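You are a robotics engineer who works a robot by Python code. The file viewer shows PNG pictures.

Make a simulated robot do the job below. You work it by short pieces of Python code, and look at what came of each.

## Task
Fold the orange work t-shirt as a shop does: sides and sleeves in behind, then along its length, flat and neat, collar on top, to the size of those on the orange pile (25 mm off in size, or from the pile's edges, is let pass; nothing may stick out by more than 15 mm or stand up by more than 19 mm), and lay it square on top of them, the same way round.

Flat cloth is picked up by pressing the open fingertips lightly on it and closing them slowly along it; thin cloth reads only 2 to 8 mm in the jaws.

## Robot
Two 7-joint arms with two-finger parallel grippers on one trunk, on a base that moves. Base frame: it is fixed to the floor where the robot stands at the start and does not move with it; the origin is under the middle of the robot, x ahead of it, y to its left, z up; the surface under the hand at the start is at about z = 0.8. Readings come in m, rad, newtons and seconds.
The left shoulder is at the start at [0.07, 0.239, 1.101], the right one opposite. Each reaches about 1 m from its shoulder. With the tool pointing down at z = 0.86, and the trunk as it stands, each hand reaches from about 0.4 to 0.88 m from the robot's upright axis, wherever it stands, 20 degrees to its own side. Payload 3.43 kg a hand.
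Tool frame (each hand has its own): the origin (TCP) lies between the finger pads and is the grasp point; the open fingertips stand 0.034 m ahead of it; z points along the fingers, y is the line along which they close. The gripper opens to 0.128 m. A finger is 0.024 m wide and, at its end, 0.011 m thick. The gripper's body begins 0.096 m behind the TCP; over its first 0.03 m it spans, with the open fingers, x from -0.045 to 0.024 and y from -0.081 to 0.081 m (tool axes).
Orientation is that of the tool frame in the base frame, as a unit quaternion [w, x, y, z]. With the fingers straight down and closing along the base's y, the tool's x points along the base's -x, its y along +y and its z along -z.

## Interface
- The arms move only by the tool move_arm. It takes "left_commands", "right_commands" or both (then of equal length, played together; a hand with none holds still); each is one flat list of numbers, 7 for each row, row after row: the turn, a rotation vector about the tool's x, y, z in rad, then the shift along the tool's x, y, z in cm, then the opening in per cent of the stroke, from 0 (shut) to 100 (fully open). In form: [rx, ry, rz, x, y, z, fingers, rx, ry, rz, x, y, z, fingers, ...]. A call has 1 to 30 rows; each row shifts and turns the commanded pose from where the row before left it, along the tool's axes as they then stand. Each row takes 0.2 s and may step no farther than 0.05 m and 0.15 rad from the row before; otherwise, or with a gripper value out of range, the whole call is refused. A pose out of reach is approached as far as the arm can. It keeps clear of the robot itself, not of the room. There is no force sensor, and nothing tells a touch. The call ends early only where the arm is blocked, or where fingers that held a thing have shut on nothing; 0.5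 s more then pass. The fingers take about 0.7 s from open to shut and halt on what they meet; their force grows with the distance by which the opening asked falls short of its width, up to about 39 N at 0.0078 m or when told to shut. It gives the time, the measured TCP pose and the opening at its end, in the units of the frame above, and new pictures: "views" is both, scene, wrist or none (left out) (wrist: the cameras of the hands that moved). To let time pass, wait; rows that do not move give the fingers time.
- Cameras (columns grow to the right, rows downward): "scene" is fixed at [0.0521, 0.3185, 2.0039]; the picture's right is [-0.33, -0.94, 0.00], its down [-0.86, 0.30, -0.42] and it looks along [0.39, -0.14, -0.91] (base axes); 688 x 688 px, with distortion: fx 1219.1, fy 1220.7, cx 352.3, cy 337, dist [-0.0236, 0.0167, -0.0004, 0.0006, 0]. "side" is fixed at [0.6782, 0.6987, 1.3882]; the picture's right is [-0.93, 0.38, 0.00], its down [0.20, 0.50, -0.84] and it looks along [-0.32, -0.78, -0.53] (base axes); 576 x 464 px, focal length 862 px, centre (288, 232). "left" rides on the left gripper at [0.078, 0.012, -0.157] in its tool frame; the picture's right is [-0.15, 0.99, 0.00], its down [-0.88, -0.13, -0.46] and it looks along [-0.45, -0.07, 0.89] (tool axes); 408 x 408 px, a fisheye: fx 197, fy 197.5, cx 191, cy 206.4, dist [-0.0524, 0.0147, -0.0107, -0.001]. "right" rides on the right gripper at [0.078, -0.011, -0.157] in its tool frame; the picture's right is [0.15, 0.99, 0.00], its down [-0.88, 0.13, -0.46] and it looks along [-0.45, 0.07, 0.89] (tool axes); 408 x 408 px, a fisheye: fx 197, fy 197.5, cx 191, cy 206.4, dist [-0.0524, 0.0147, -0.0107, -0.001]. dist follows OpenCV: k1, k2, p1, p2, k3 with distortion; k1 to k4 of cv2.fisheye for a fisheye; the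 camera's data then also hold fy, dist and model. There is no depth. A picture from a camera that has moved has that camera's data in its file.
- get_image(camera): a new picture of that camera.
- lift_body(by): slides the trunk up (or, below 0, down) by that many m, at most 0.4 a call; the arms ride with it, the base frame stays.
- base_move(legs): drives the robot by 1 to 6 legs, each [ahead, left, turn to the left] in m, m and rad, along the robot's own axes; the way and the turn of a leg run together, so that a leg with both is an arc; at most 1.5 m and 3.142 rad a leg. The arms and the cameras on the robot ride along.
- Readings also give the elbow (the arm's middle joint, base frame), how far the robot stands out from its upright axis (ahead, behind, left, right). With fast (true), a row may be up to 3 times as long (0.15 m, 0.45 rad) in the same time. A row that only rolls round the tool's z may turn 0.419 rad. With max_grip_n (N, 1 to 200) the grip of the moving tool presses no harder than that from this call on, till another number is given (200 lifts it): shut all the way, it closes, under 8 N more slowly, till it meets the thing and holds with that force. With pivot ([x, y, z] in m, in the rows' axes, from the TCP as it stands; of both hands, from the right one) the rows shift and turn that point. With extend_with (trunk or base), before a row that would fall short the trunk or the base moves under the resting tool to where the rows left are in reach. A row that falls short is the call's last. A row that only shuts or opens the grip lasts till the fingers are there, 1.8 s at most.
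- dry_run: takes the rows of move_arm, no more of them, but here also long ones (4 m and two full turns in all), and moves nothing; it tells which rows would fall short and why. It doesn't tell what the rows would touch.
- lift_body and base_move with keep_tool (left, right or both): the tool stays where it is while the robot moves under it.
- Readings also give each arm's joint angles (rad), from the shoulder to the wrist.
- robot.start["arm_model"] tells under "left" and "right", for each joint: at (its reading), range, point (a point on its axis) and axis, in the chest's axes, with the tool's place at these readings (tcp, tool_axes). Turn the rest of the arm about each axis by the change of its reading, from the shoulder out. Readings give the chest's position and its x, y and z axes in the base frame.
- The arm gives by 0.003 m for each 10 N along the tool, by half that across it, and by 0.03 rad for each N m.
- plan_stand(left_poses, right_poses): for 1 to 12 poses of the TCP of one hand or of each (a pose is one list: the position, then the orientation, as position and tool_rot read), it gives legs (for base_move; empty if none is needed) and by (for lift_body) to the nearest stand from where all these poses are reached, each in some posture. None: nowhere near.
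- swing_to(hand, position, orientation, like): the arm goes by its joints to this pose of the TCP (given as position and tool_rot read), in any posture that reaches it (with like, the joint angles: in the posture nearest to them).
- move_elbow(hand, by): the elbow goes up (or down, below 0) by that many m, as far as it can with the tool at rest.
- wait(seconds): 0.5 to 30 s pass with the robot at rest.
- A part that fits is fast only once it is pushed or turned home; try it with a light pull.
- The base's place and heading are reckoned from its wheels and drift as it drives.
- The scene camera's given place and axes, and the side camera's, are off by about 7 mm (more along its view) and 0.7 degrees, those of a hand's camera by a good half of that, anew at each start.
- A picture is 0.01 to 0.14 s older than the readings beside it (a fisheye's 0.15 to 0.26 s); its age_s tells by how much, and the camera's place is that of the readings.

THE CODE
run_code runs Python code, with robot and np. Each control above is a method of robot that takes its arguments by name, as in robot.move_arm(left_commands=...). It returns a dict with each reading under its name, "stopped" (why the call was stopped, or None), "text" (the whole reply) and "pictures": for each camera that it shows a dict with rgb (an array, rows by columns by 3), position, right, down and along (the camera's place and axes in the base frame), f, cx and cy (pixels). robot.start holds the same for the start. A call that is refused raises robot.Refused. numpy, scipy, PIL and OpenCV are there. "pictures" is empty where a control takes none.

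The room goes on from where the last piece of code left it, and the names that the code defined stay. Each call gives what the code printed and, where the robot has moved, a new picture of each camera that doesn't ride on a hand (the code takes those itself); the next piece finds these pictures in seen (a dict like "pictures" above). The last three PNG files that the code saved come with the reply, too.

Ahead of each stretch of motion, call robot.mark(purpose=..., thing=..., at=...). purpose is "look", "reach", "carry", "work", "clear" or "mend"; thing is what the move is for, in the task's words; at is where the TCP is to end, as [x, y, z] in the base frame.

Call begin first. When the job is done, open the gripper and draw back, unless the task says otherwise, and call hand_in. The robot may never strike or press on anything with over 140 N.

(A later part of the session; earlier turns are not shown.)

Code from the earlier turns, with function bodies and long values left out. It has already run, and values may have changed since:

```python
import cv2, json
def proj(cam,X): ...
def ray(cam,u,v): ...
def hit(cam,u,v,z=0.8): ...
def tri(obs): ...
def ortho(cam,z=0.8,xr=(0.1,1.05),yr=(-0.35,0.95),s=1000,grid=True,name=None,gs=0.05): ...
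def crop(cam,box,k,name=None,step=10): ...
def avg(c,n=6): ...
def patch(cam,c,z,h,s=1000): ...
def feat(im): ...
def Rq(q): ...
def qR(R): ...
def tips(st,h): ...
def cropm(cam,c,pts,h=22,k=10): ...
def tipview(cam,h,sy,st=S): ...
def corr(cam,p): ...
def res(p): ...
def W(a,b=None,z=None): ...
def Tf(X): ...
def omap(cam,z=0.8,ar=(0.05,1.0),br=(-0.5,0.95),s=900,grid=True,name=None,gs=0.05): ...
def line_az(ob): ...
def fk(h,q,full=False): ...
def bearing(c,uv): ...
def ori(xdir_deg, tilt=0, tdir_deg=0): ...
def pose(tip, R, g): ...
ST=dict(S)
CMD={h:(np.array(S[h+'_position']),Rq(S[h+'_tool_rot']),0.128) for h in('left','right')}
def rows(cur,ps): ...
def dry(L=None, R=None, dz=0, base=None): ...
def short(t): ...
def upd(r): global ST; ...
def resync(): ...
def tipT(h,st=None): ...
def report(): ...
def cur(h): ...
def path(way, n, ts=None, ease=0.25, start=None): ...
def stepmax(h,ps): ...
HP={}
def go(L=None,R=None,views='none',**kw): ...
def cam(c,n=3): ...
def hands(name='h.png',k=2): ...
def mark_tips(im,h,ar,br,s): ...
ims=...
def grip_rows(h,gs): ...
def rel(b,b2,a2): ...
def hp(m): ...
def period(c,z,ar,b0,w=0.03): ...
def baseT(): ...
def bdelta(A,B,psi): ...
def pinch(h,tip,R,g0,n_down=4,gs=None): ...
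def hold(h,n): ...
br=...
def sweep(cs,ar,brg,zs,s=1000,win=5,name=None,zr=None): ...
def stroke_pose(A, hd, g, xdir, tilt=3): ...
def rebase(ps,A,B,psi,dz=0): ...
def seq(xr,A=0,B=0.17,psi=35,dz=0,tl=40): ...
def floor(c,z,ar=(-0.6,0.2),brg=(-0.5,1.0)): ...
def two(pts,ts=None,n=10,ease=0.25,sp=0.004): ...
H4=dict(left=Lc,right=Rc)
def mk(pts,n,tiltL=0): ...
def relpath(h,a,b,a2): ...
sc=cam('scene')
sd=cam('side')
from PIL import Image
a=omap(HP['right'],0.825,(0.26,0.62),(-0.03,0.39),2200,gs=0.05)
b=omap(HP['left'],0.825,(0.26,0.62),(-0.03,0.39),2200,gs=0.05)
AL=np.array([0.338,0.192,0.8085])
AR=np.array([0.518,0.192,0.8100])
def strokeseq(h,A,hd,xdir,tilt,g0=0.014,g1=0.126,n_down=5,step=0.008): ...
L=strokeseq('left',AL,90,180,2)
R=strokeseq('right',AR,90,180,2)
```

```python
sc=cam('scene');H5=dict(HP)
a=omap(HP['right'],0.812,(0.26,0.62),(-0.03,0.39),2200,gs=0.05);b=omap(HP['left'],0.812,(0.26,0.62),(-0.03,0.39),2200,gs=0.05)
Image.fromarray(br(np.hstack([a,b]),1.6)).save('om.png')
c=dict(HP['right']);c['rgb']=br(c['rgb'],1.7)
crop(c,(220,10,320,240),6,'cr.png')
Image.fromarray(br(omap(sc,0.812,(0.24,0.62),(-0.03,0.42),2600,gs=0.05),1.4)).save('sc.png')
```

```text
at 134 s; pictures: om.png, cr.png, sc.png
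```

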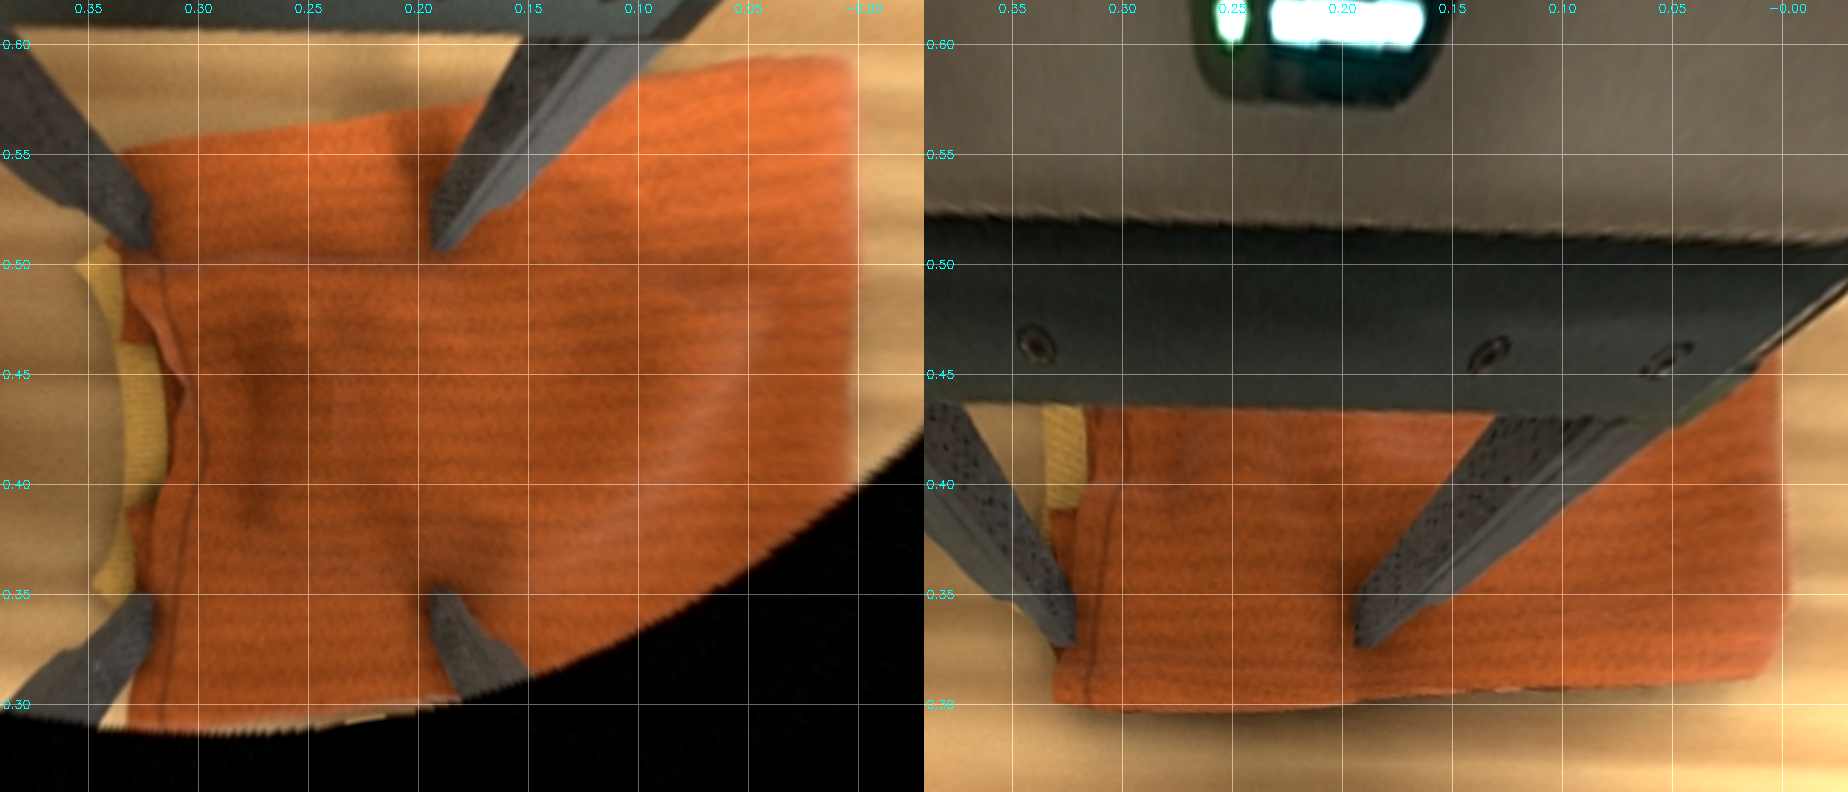

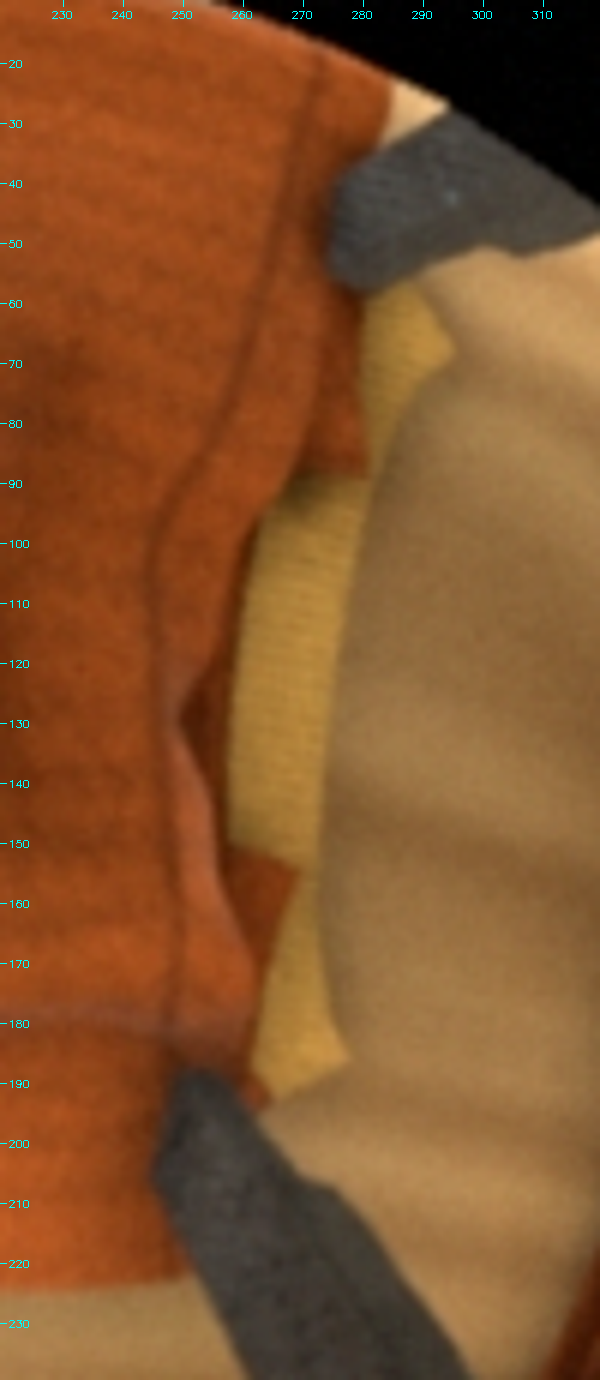

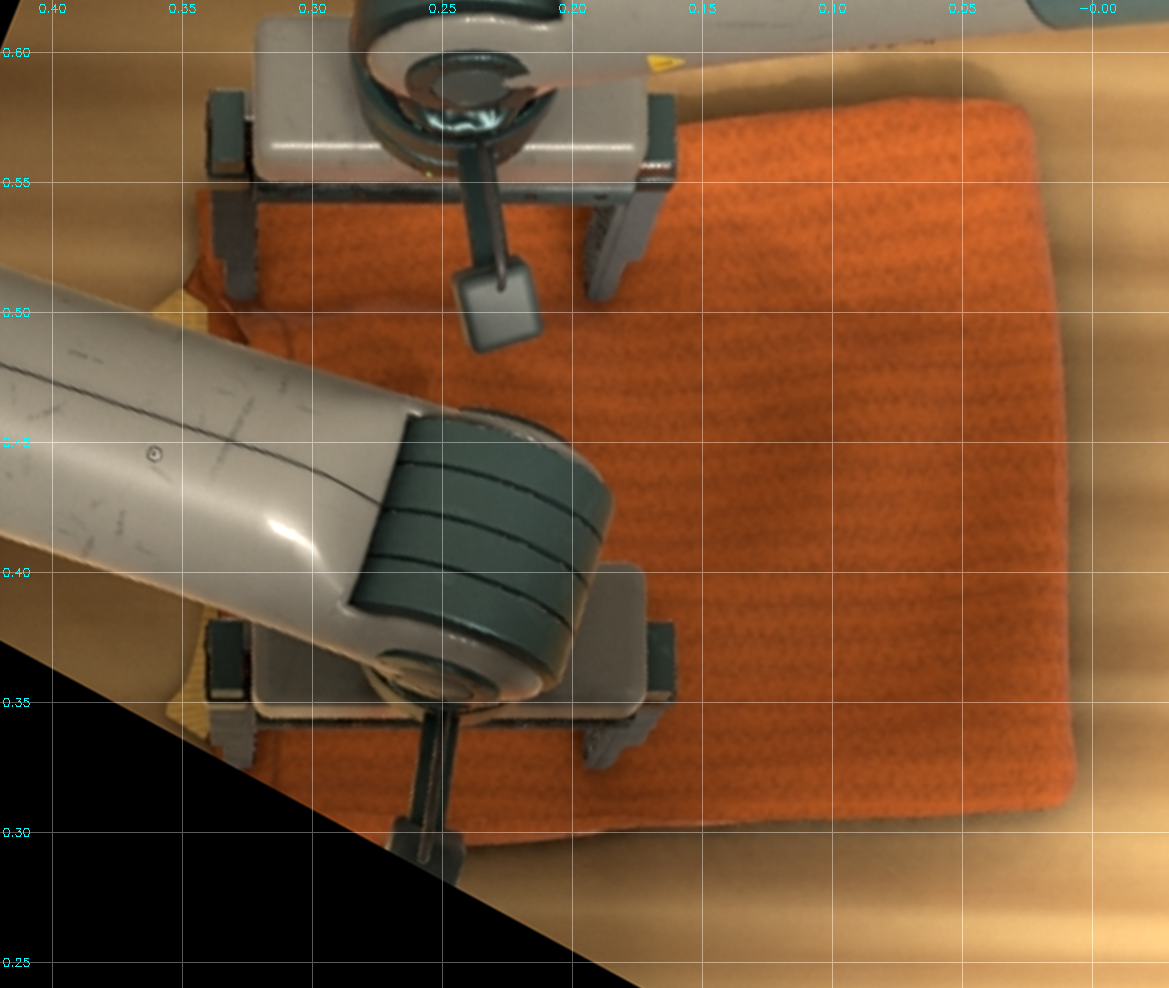

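```python
c=dict(HP['left']);c['rgb']=br(c['rgb'],2.2)
crop(c,(70,0,310,70),8,'cr.png')
print(Tf(c['position']), baseT())
print({k:v for k,v in ST.items() if k not in('pictures','text')})
Image.fromarray(br(omap(HP['left'],0.8,(-0.4,0.3),(-0.3,0.7),1000,gs=0.1),1.8)).save('om.png')
```

```text
[0.25942276 0.26129343 1.00411583] (array([-0.01169522,  0.16519583]), np.float64(0.24028251722399574))
{'stopped': None, 'time_s': 133.9, 'left_position': [0.2909, 0.3086, 0.8458], 'left_tool_rot': [-0.001, -0.084, 0.996, 0.011], 'left_gripper_width': 0.1262, 'left_joint angles': [1.133, 0.49, -1.824, 2.302, 0.979, -1.531, 1.88], 'left_elbow': [0.308, 0.637, 1.123], 'right_position': [0.4681, 0.3382, 0.8471], 'right_tool_rot': [0.001, -0.085, 0.996, 0.011], 'right_gripper_width': 0.1258, 'right_joint angles': [1.333, 0.063, -1.843, 1.543, -1.817, 1.262, -1.59], 'right_elbow': [0.48, 0.009, 1.188], 'trunk travel left (down, up)': [-0.778, 0.162], 'robot x, y, heading': [-0.0388, 0.161, 0.17], 'stands out': [0.59, 0.3, 0.49, 0.31], 'chest position': [-0.0334, 0.1601, 1.2968], 'chest axes': [[0.9856, 0.1692, -0.0037], [-0.1692, 0.9856, -0.0005], [0.0036, 0.0012, 1.0]], 'arm_model': {'left': {'at': [2.61572, 1.04423, -2.16334, 1.90607, 2.12825, -1.74673, 0.75974], 'range': [[-1.15192, 2.96706], [-0.40143, 2.56563], [-2.56563, 2.56563], [0.03491, 2.51327], [-2.86234, 2.86234], [-2.00713, 2.00713], [-3.00197, 3.00197]], 'point': [[0.0661, 0.1621, 0.0008], [0.0661, 0.2382, 0.0009], [0.0984, 0.3493, 0.057], [0.201, 0.5948, 0.199], [0.2945, 0.5439, 0.2355], [0.4576, 0.3886, 0.2767], [0.458, 0.3886, 0.2217]], 'axis': [[0.0, -1.0, -0.0011], [-0.8666, -0.0005, 0.4989], [-0.2508, -0.8641, -0.4365], [0.478, 0.2816, -0.832], [-0.7124, 0.6784, -0.1797], [-0.6889, -0.7249, -0.0053], [-0.0071, -0.0005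, 1.0]], 'slides': [False, False, False, False, False, False, False], 'tcp': [0.4593, 0.3887, 0.0407], 'tool_axes': [[-1.0, 0.0003, -0.0071], [0.0003, 1.0, 0.0005], [0.0071, 0.0005, -1.0]]}, 'right': {'at': [2.04256, 0.47962, -1.54008, 1.8298, -1.10218, 1.69594, -1.75493], 'range': [[-1.15192, 2.96706], [-0.40143, 2.56563], [-2.56563, 2.56563], [0.03491, 2.51327], [-2.86234, 2.86234], [-2.00713, 2.00713], [-3.00197, 3.00197]], 'point': [[0.0661, -0.1645, 0.0004], [0.0661, -0.2406, 0.0003], [0.1675, -0.3, 0.0524], [0.417, -0.4096, 0.1819], [0.4647, -0.3117, 0.2104], [0.5061, -0.0885, 0.2396], [0.5064, -0.0884, 0.1846]], 'axis': [[0.0, -1.0, -0.0011], [0.4577, 0.001, -0.8891], [0.7888, -0.4619, 0.4055], [-0.47, -0.0282, 0.8822], [0.1808, 0.9752, 0.1275], [-0.9831, 0.1831, -0.0059], [0.0063, 0.0015, -1.0]], 'slides': [False, False, False, False, False, False, False], 'tcp': [0.5075, -0.0881, 0.0036], 'tool_axes': [[-1.0, 0.0, -0.0063], [0.0, 1.0, 0.0015], [0.0063, 0.0015, -1.0]]}}, "left joints allow a turn about the tool's z of": [5.411, -1.396], "right joints allow a turn about the tool's z of": [5.236, -1.396]}
at 134 s; pictures: cr.png, om.png
```

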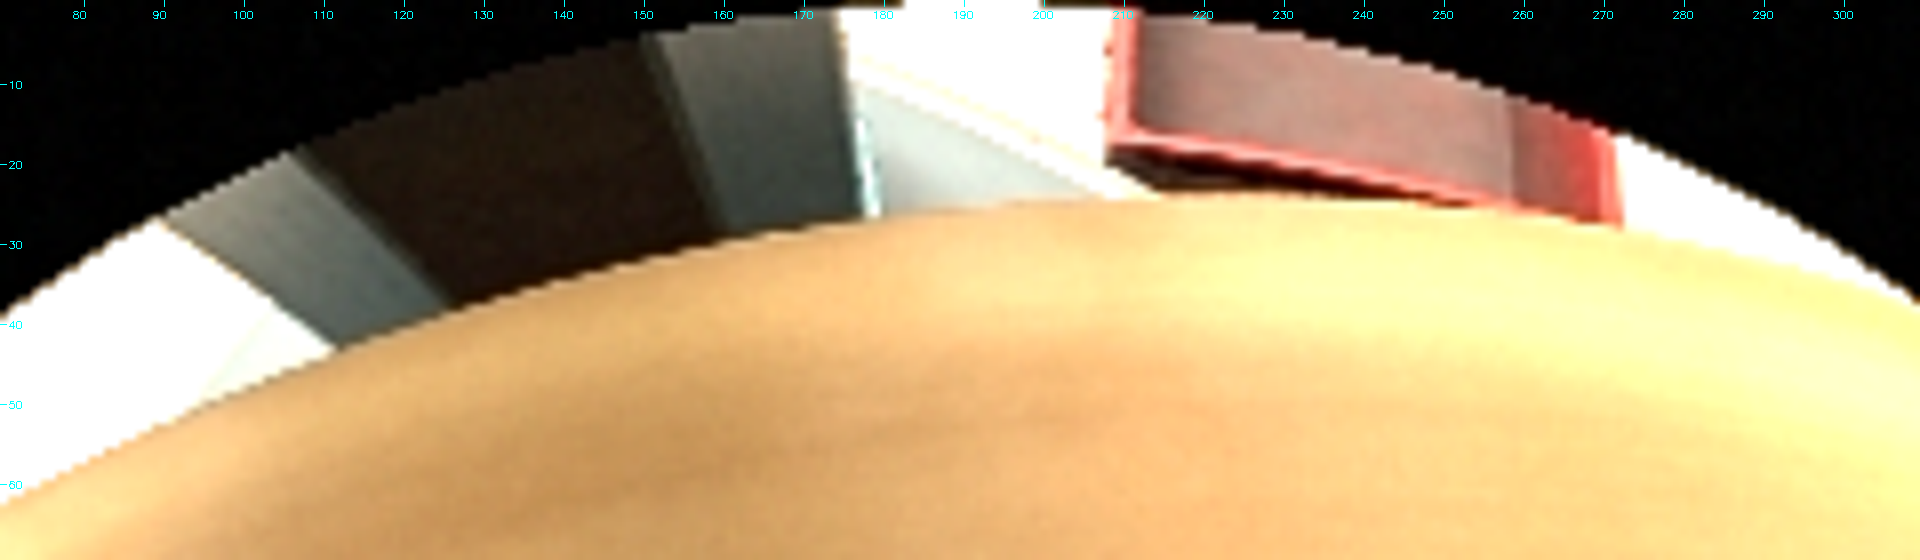

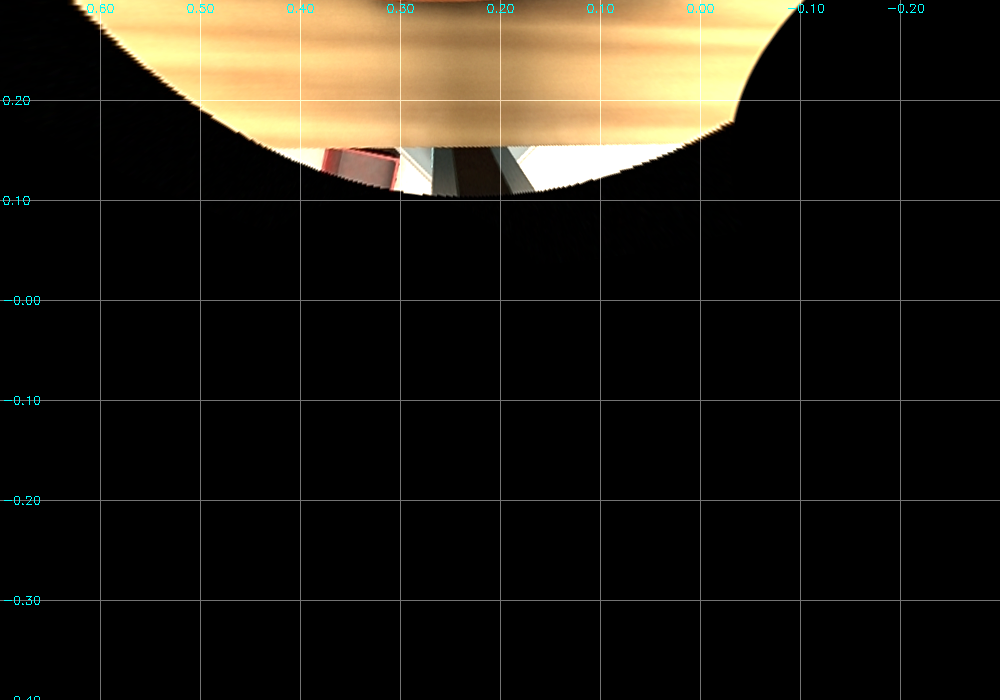

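```python
c=HP['left'];P=Tf(c['position'])
def bearing(u,v):
    d=Tf(ray(c,u,v));return d[1]/d[0]
for name,(p1,p2) in {'outer':((100,35),(176,15)),'inner':((116,28),(156,17))}.items():
    k1,k2=bearing(*p1),bearing(*p2)
    # b = P[1]+k*(a-P[0]); mean b = 0.165
    da=(0.1652-P[1])/((k1+k2)/2);print(name,'front a',P[0]+da,'half w',abs((k1-k2)/2*da))
print(Tf(hit(c,208,18,0.2)),Tf(hit(c,208,18,0.25)),Tf(hit(c,208,18,0.3)))
```

```text
outer front a -0.06306760292732261 half w 0.1118058242784384
inner front a -0.061008430665097646 half w 0.05753638413223151
[-0.19951351  0.41641427  0.2       ] [-0.17097681  0.40676884  0.25      ] [-0.1424401   0.39712341  0.3       ]
at 134 s; pictures: none, as the robot has not moved
```

```python
def pair(c,hd,tilt,half=0.11,g=0.0):
    # c: midpoint of the two fingertips; hd: heading of tool x (right->left direction); tilt>0 points toward hd+90
    d=np.array([np.cos(np.radians(hd)),np.sin(np.radians(hd)),0]);R_=ori(hd,tilt,hd+90)
    return (np.array(c)+half*d,R_,g),(np.array(c)-half*d,R_,g)
def seq(keys,half=0.11):
    P2=[pair(k[:3],k[3],k[4],half) for k in keys]
    return [pose(*p[0]) for p in P2],[pose(*p[1]) for p in P2]
def keysT(tend=65):
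    return [(0.428,0.30,0.87,183,0),(0.428,0.35,0.85,183,35),(0.428,0.32,0.812,183,35),(0.43,0.31,0.90,183,35),(0.44,0.31,1.05,183,15),(0.46,0.33,1.17,175,0),(0.50,0.42,1.22,150,-10),(0.58,0.53,1.22,115,-25),(0.68,0.598,1.21,90,-40),(0.725,0.598,1.16,90,-40),(0.62,0.598,1.08,90,-45),(0.50,0.598,0.97,90,-55),(0.40,0.598,0.87,90,-tend),(0.34,0.598,0.88,90,-tend)]
for A,B,psi,dz in [(0.02,0.14,35,0),(0.03,0.16,35,0),(0.03,0.16,45,0),(0.03,0.16,28,0),(0.03,0.16,35,0.08)]:
    L,R=seq(keysT())
    print(A,B,psi,dz,short(dry(L,R,dz,bdelta(A,B,psi))))
```

```text
0.02 0.14 35 0 right hand would fall short: row 13, 14 (row 13: joint 2, 6 at its end; short by 0.016 m and 0.017 rad; the last pose is in reach with the trunk moved by -0.6 m)
0.03 0.16 35 0 right hand would fall short: row 13, 14 (row 13: joint 2, 6 at its end; short by 0.024 m and 0.035 rad; the last pose is in reach with the trunk moved by -0.6 m)
0.03 0.16 45 0 right hand would fall short: row 14 (row 14: joint 2, 6 at its end; short by 0.032 m and 0.0 rad; the last pose is in reach with the trunk moved by -0.45 m)
0.03 0.16 28 0 right hand would fall short: row 13, 14 (row 13: joint 2, 6 at its end; short by 0.057 m and 0.07 rad; no clear posture reaches the last pose from here; it does with the base 0.141 m ahead and 0.141 to the left)
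0.03 0.16 35 0.08 right hand would fall short: row 13, 14 (row 13: the arm would meet the robot's body; short by 0.02 m and 0.017 rad; the last pose is in reach with the trunk moved by -0.65 m)
at 134 s; pictures: scene, side
```

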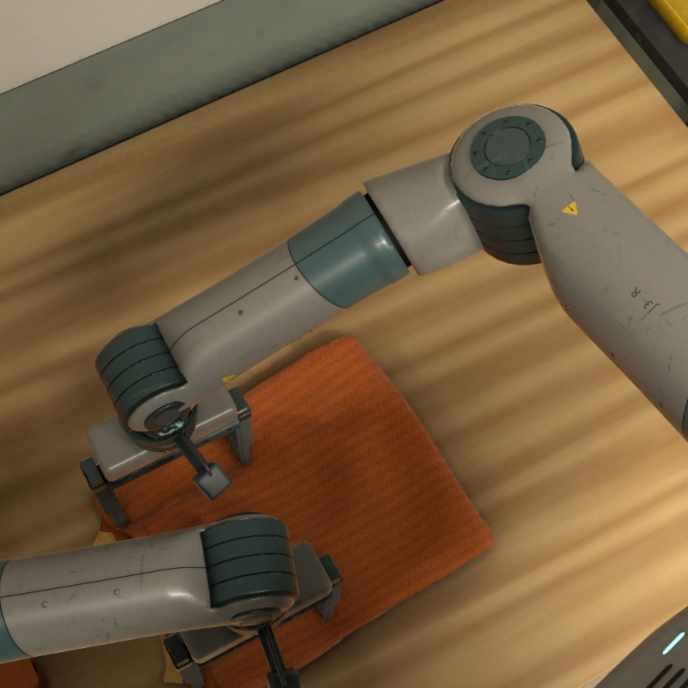

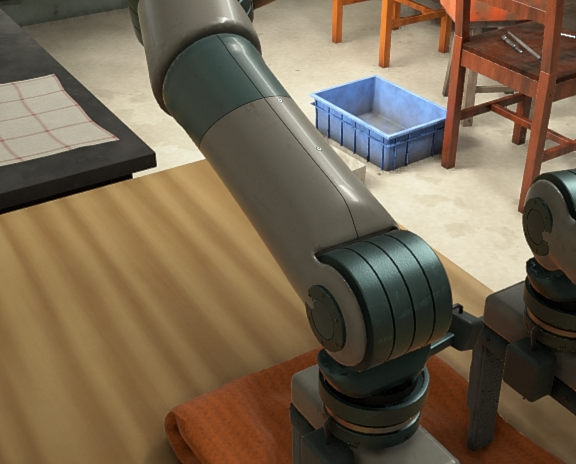

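```python
def keysT(tend=55):
    return [(0.428,0.30,0.87,183,0),(0.428,0.35,0.85,183,35),(0.428,0.32,0.812,183,35),(0.43,0.31,0.90,183,35),(0.44,0.31,1.05,183,15),(0.46,0.33,1.17,175,0),(0.50,0.42,1.22,150,-10),(0.58,0.53,1.22,115,-25),(0.68,0.598,1.21,90,-40),(0.725,0.598,1.16,90,-40),(0.62,0.598,1.08,90,-45),(0.50,0.598,0.97,90,-50),(0.39,0.598,0.865,90,-tend),(0.345,0.598,0.87,90,-tend+5),(0.33,0.598,0.93,90,-30)]
for tend in (50,60):
  for A,B,psi,dz in [(0.02,0.14,35,0),(0.02,0.14,45,0),(0.02,0.14,55,0),(0.04,0.19,40,0),(0.04,0.19,50,0),(0.02,0.14,45,-0.08),(0.0,0.13,45,0)]:
    L,R=seq(keysT(tend))
    print(tend,A,B,psi,dz,short(dry(L,R,dz,bdelta(A,B,psi)))[:170])
```

```text
50 0.02 0.14 35 0 every row is in reach
50 0.02 0.14 45 0 every row is in reach
50 0.02 0.14 55 0 left hand would fall short: row 10 (row 10: joint 2 at its end; short by 0.031 m and 0.0 rad; the last pose is in reach with the trunk moved by 0.05 m)
50 0.04 0.19 40 0 every row is in reach
50 0.04 0.19 50 0 every row is in reach
50 0.02 0.14 45 -0.08 every row is in reach
50 0.0 0.13 45 0 every row is in reach
60 0.02 0.14 35 0 right hand would fall short: row 13, 14 (row 13: the arm would meet the robot's body; short by 0.004 m and 0.0 rad; the last pose is in reach with the trunk moved by -0.2
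60 0.02 0.14 45 0 every row is in reach
60 0.02 0.14 55 0 left hand would fall short: row 10 (row 10: joint 2 at its end; short by 0.031 m and 0.0 rad; the last pose is in reach with the trunk moved by 0.05 m)
60 0.04 0.19 40 0 every row is in reach
60 0.04 0.19 50 0 every row is in reach
60 0.02 0.14 45 -0.08 every row is in reach
60 0.0 0.13 45 0 every row is in reach
at 134 s; pictures: scene, side
```

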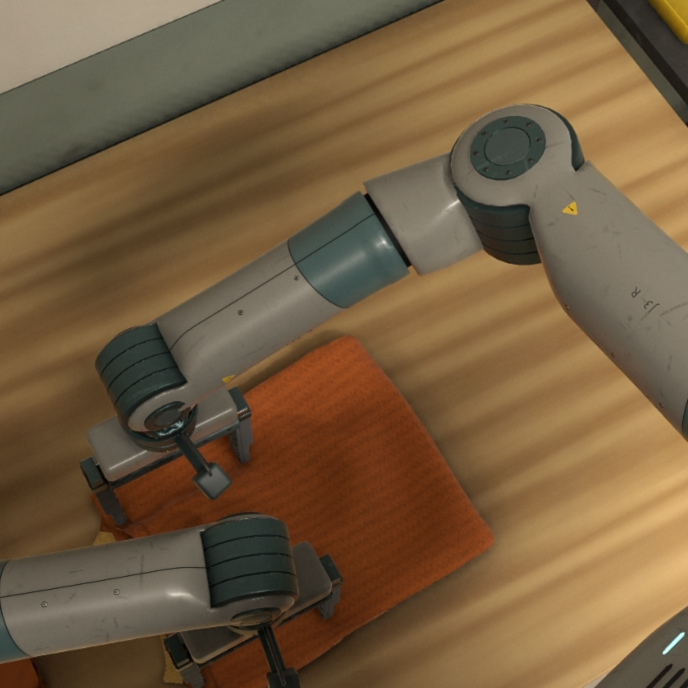

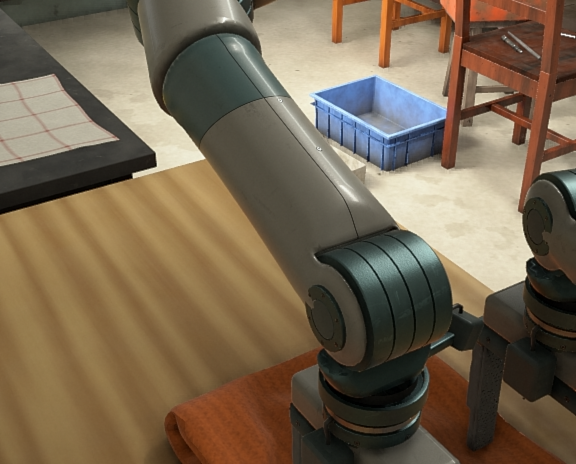

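```python
A_,B_,PS=0.04,0.165,43
L,R=seq(keysT(60));print(short(dry(L,R,0,bdelta(A_,B_,PS))))
def liftoff(h,tip,R_,g,n=5):
    c=cur(h);return path([c,(c[0]+[0,0.001,0.022],c[1],c[2]),(np.array(tip),R_,g)],n,ts=[0,0.4,1],ease=0.4)
L=liftoff('left',(0.325,0.30,0.875),ori(182,8,272),0.10);R=liftoff('right',(0.53,0.305,0.875),ori(182,8,272),0.10)
print(short(dry(L,R)),stepmax('left',L))
robot.mark(purpose='reach',thing='orange work t-shirt shoulder corners',at=[float(x) for x in L[-1][0]])
r=go(L,R)
hands();H6=dict(HP)
(a0,b0),h0=baseT();turn=np.radians(PS-h0);ch=np.array([A_-a0,B_-b0]);an=-np.radians(h0)-turn/2
leg=np.array([[np.cos(an),-np.sin(an)],[np.sin(an),np.cos(an)]])@ch/(np.sin(turn/2)/(turn/2));print(leg,turn)
```

```text
every row is in reach
every row is in reach (np.float64(0.073), np.float64(2.75))
t 135.8 stopped None base [-0.0388, 0.1609, 0.17] chest [-0.0332, 0.1613, 1.2968]
left tip [0.3248 0.2978 0.8752] err mm [-0.  -2.2  0.2] rot [-0.001  0.004 -0.   ] w 0.0999 q [ 1.18  0.74 -1.73  2.51  1.02 -1.43  1.83] elb [0.37 0.67 1.16]
right tip [0.5297 0.3035 0.8754] err mm [-0.3 -1.5  0.4] rot [ 0.001 -0.     0.   ] w 0.0999 q [ 1.43 -0.14 -1.82  1.35 -1.67  1.46 -1.66] elb [0.47 0.02 1.23]
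[ 0.04917101 -0.0195952 ] 0.746297857297023
at 136 s; pictures: scene, side, h.png
```

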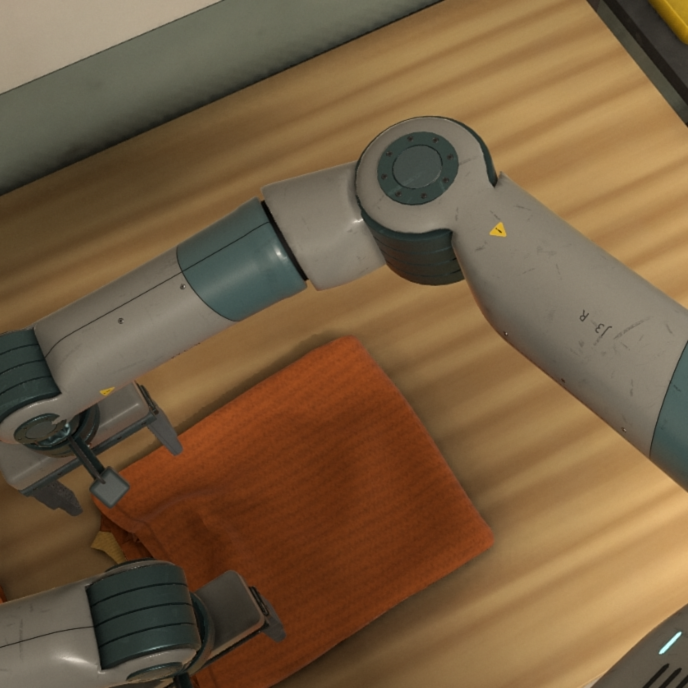

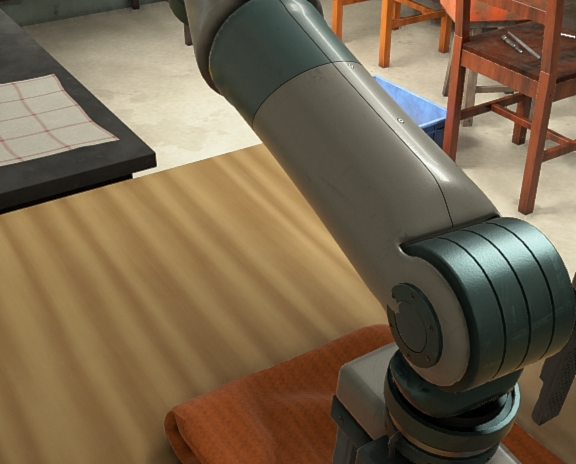

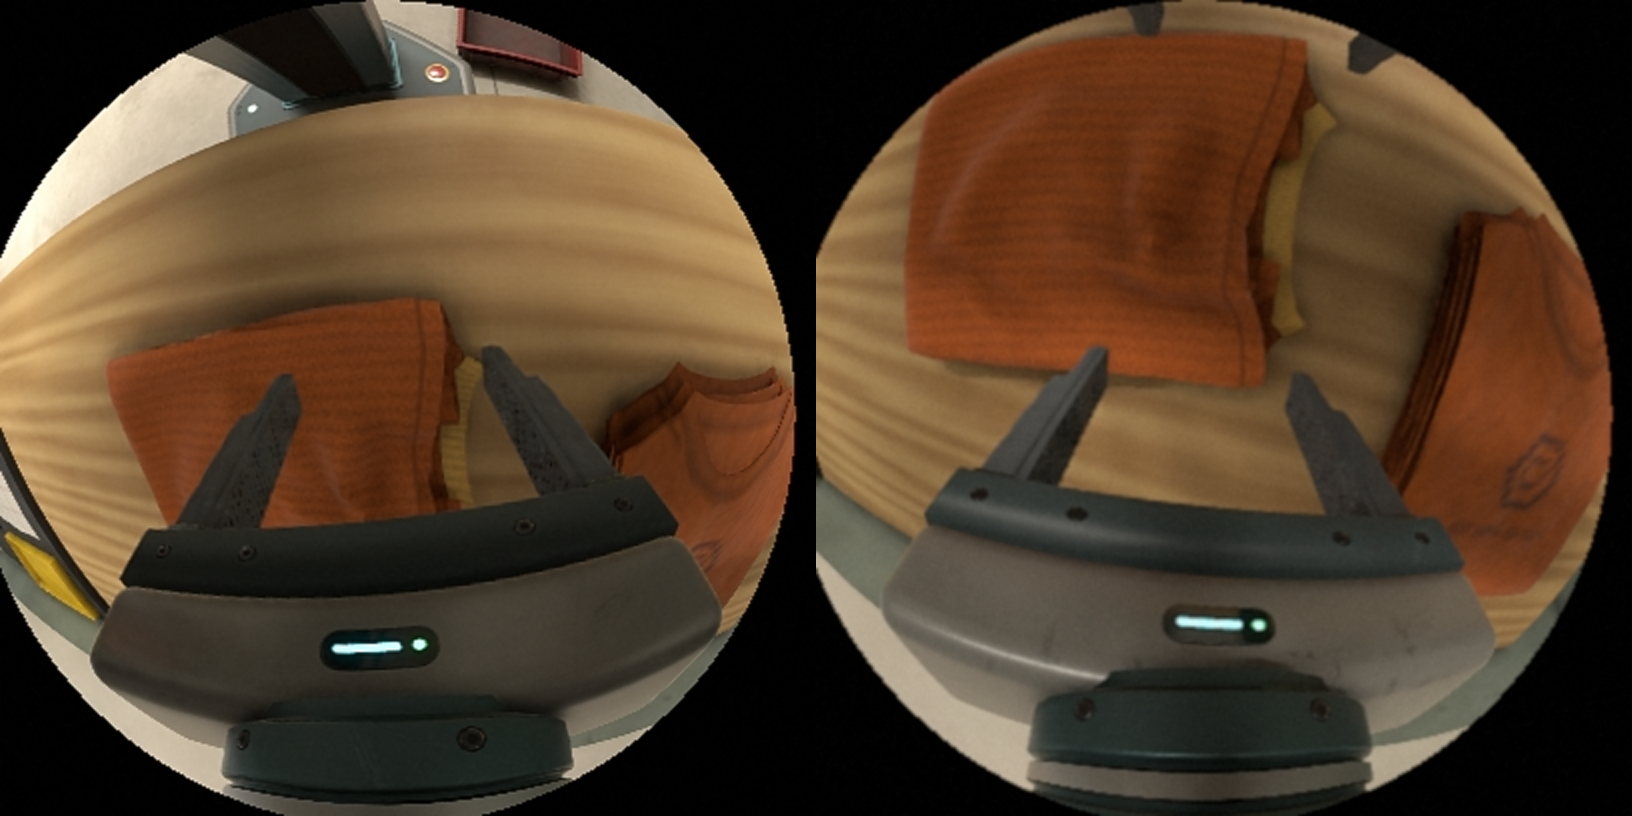

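```python
S6=cam('scene')
robot.mark(purpose='reach',thing='orange work t-shirt shoulder corners',at=[float(x) for x in CMD['left'][0]])
r=upd(robot.base_move(legs=[[float(leg[0]),float(leg[1]),float(turn)]],keep_tool='both'))
print(r['stopped'],baseT());resync();report()
hands();H7=dict(HP)
```

```text
None (array([0.0398251 , 0.16164381]), np.float64(43.84237072667965))
t 142.5 stopped None base [0.0126, 0.166, 0.931] chest [0.0164, 0.1706, 1.2974]
left tip [0.3222 0.3032 0.8759] err mm [0. 0. 0.] rot [0. 0. 0.] w 0.0999 q [ 1.24  0.06 -1.76  2.16  1.2  -1.45  1.41] elb [0.22 0.66 1.15]
right tip [0.5265 0.3117 0.875 ] err mm [0. 0. 0.] rot [0. 0. 0.] w 0.0999 q [ 1.46  0.77 -1.9   2.14 -1.79  1.39 -1.01] elb [0.68 0.07 1.25]
at 143 s; pictures: scene, side, h.png
```

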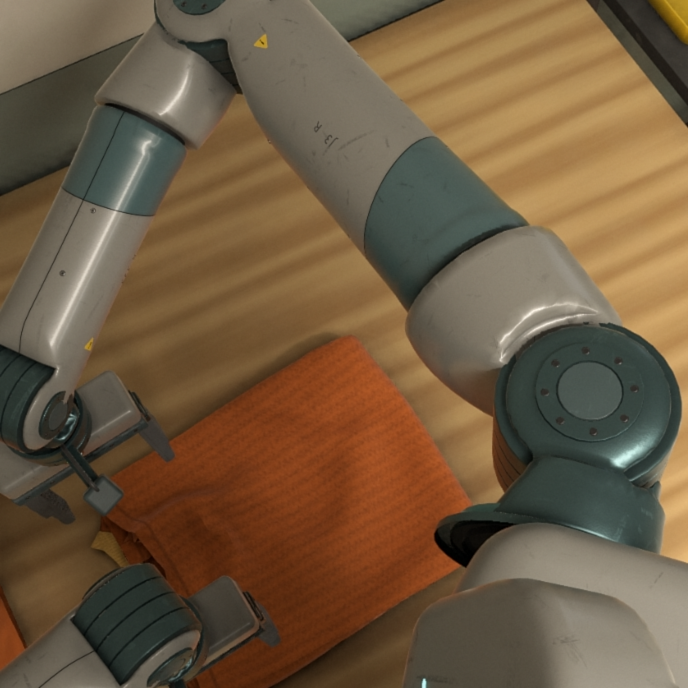

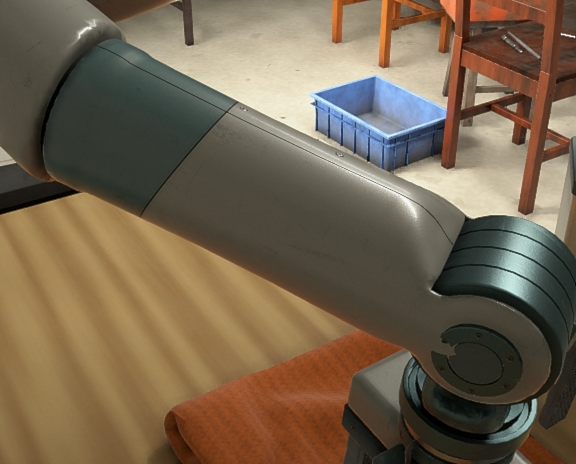

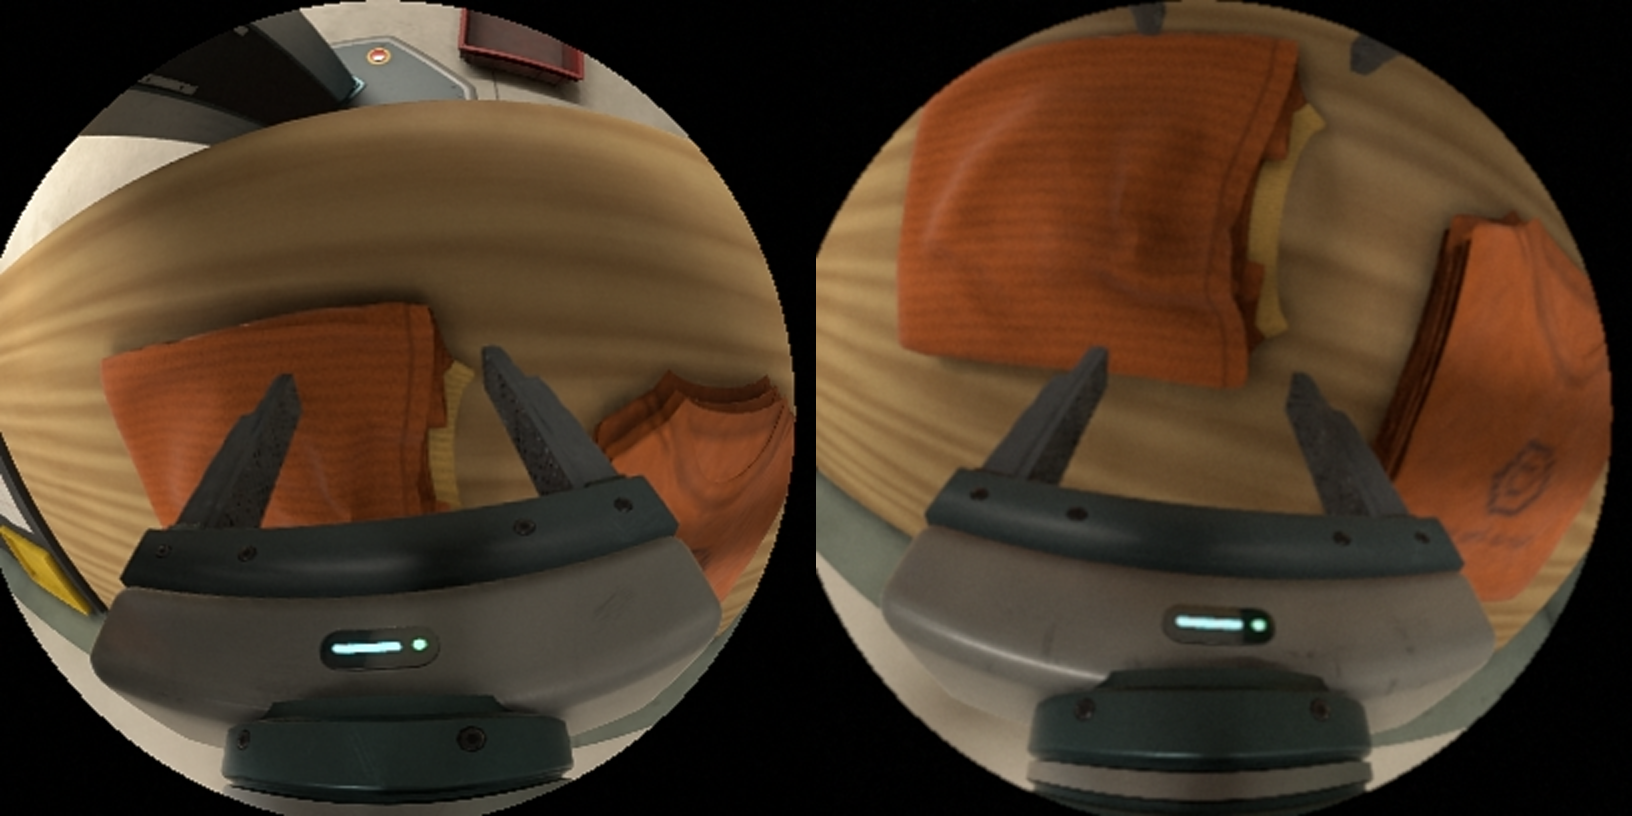

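```python
def shift(c1,c2,z,ar,brg,s=2000):
    a=omap(c1,z,ar,brg,s,grid=False).astype(np.float32);b=omap(c2,z,ar,brg,s,grid=False).astype(np.float32)
    f=lambda m:cv2.GaussianBlur(np.log(m[...,1]+8),(0,0),2)
    A1,B1=f(a),f(b);w=np.eye(2,3,dtype=np.float32)
    cc,w=cv2.findTransformECC(A1,B1,w,cv2.MOTION_TRANSLATION,(3,200,1e-6))
    return round(cc,3),'da,db mm',np.round([-w[1,2]/s*1000,-w[0,2]/s*1000],1)
for h in('left','right'):
    print(h,shift(H6[h],H7[h],0.805,(0.28,0.42),(0.30,0.345) if h=='left' else (0.28,0.40)))
print(shift(H6['right'],H7['right'],0.81,(0.44,0.55),(0.29,0.365)))
print(shift(H6['right'],H7['right'],0.848,(0.45,0.65),(0.5,0.7)))
print(shift(H6['left'],H7['left'],0.848,(0.33,0.42),(0.45,0.7)))
ims=[]
for z in (0.803,):
    ims.append(np.hstack([omap(H[h],z,(0.27,0.60),(0.24,0.40),2800,gs=0.02) for H in(H6,H7) for h in('left','right')]))
Image.fromarray(br(np.vstack(ims),1.7)).save('om.png')
a=[omap(H['right'],0.848,(0.3,0.76),(0.41,0.8),1500,gs=0.05) for H in (H4,H6,H7)]
Image.fromarray(br(np.hstack(a),1.5)).save('pl.png')
```

```text
left (0.625, 'da,db mm', array([-5.2, -1.9], dtype=float32))
right (0.759, 'da,db mm', array([-2. , -1.5], dtype=float32))
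(0.959, 'da,db mm', array([ 1.2, -2.3], dtype=float32))
Traceback (most recent call last):
  File "code77", line 10, in <module>
    print(shift(H6['right'],H7['right'],0.848,(0.45,0.65),(0.5,0.7)))
          ~~~~~^^^^^^^^^^^^^^^^^^^^^^^^^^^^^^^^^^^^^^^^^^^^^^^^^^^^^
  File "code77", line 5, in shift
    cc,w=cv2.findTransformECC(A1,B1,w,cv2.MOTION_TRANSLATION,(3,200,1e-6))
         ~~~~~~~~~~~~~~~~~~~~^^^^^^^^^^^^^^^^^^^^^^^^^^^^^^^^^^^^^^^^^^^^^
cv2.error: OpenCV(4.12.0) /io/opencv/modules/video/src/ecc.cpp:589: error: (-7:Iterations do not converge) The algorithm stopped before its convergence. The correlation is going to be minimized. Images may be uncorrelated or non-overlapped in function 'findTransformECC'
at 143 s; pictures: none, as the robot has not moved
```

```python
z=0.803
Image.fromarray(br(np.hstack([omap(H[h],z,(0.27,0.60),(0.24,0.40),2800,gs=0.02) for H in(H6,H7) for h in('left','right')]),1.7)).save('om.png')
a=[omap(H['right'],0.848,(0.3,0.76),(0.41,0.8),1500,gs=0.05) for H in (H4,H6,H7)]
Image.fromarray(br(np.hstack(a),1.5)).save('pl.png')
```

```text
at 143 s; pictures: om.png, pl.png
```

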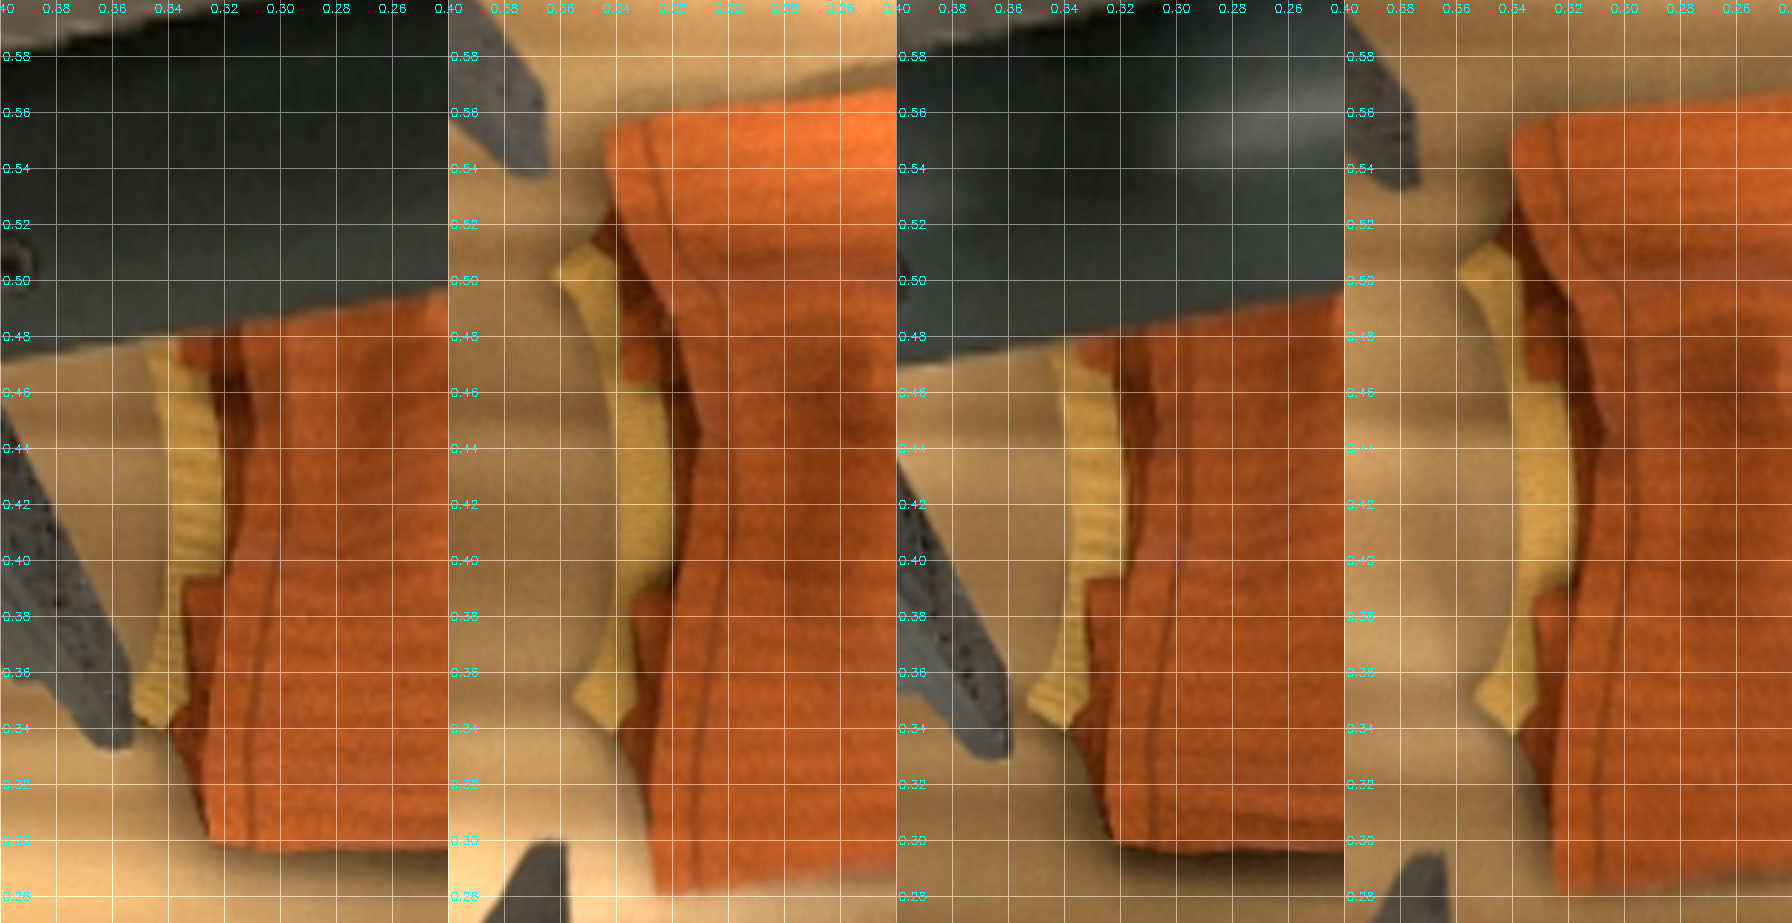

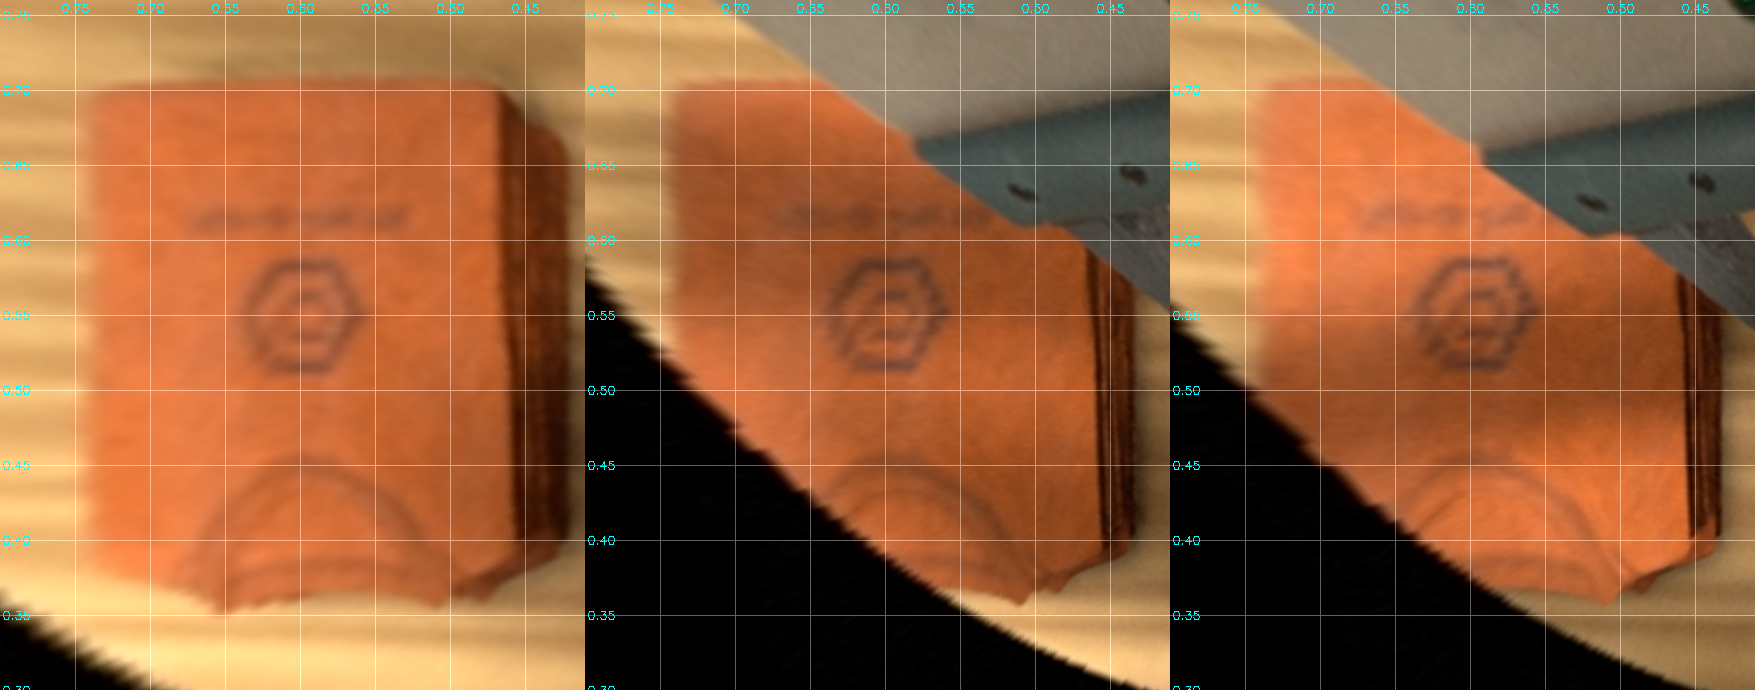

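```python
def scoop(P,t,g,hd=273,xd=183):
    # P: tip edge of the lower finger's pad; fingers lean by t toward heading hd
    R_=ori(xd,t,hd);d=np.array([np.cos(np.radians(hd)),np.sin(np.radians(hd)),0]);n=R_[:,1]*np.sign(R_[:,1]@d)
    return (np.array(P,float)+n*g/2,R_,g)
E={'left':np.array([0.312,0.327,0.8]),'right':np.array([0.535,0.337,0.8])};DI=np.array([np.cos(np.radians(273)),np.sin(np.radians(273)),0])
def sk(h,x,z,t,g): return scoop(E[h]+DI*x+[0,0,z],t,g)
PP={h:path([cur(h),sk(h,-0.016,0.03,10,0.08),sk(h,-0.012,0.004,10,0.076)],6,ease=0.4) for h in E}
print(short(dry(PP['left'],PP['right'])))
full={h:PP[h]+[pose(*sk(h,*k)) for k in[(0.012,0.0025,12,0.055),(0.022,0.028,40,0.06),(0.04,0.016,45,0.06)]] for h in E}
print(short(dry(full['left'],full['right'])))
robot.mark(purpose='reach',thing='orange work t-shirt shoulder corners',at=[float(x) for x in PP['left'][-1][0]])
r=go(PP['left'],PP['right'])
hands()
def zoomat(c,X,w=45,k=9,gain=1.8):
    u,v=proj(c,W(np.array(X,float)));u=int(np.clip(u,w,c['rgb'].shape[1]-w));v=int(np.clip(v,w,c['rgb'].shape[0]-w));d=dict(c);d['rgb']=br(c['rgb'],gain)
    return crop(d,(u-w,v-w,u+w,v+w),k)
def corners(name='cr.png'):
    Image.fromarray(np.hstack([zoomat(HP['left'],cur('left')[0],k=7),zoomat(HP['right'],cur('left')[0],k=7),zoomat(HP['right'],cur('right')[0],k=7)])).save(name)
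corners()
```

```text
every row is in reach
every row is in reach
t 145.0 stopped None base [0.0126, 0.166, 0.931] chest [0.0164, 0.1711, 1.2973]
left tip [0.3127 0.3027 0.8106] err mm [-0.6  1.   0. ] rot [ 0.003  0.001 -0.001] w 0.0759 q [ 1.13  0.11 -1.85  2.1   1.07 -1.37  1.35] elb [0.19 0.66 1.11]
right tip [0.5362 0.3128 0.8103] err mm [-0.2  1.2 -0.3] rot [-0.001 -0.001 -0.001] w 0.0759 q [ 1.36  0.72 -1.94  2.   -1.86  1.34 -1.06] elb [0.68 0.08 1.21]
at 145 s; pictures: scene, side, h.png, cr.png
```

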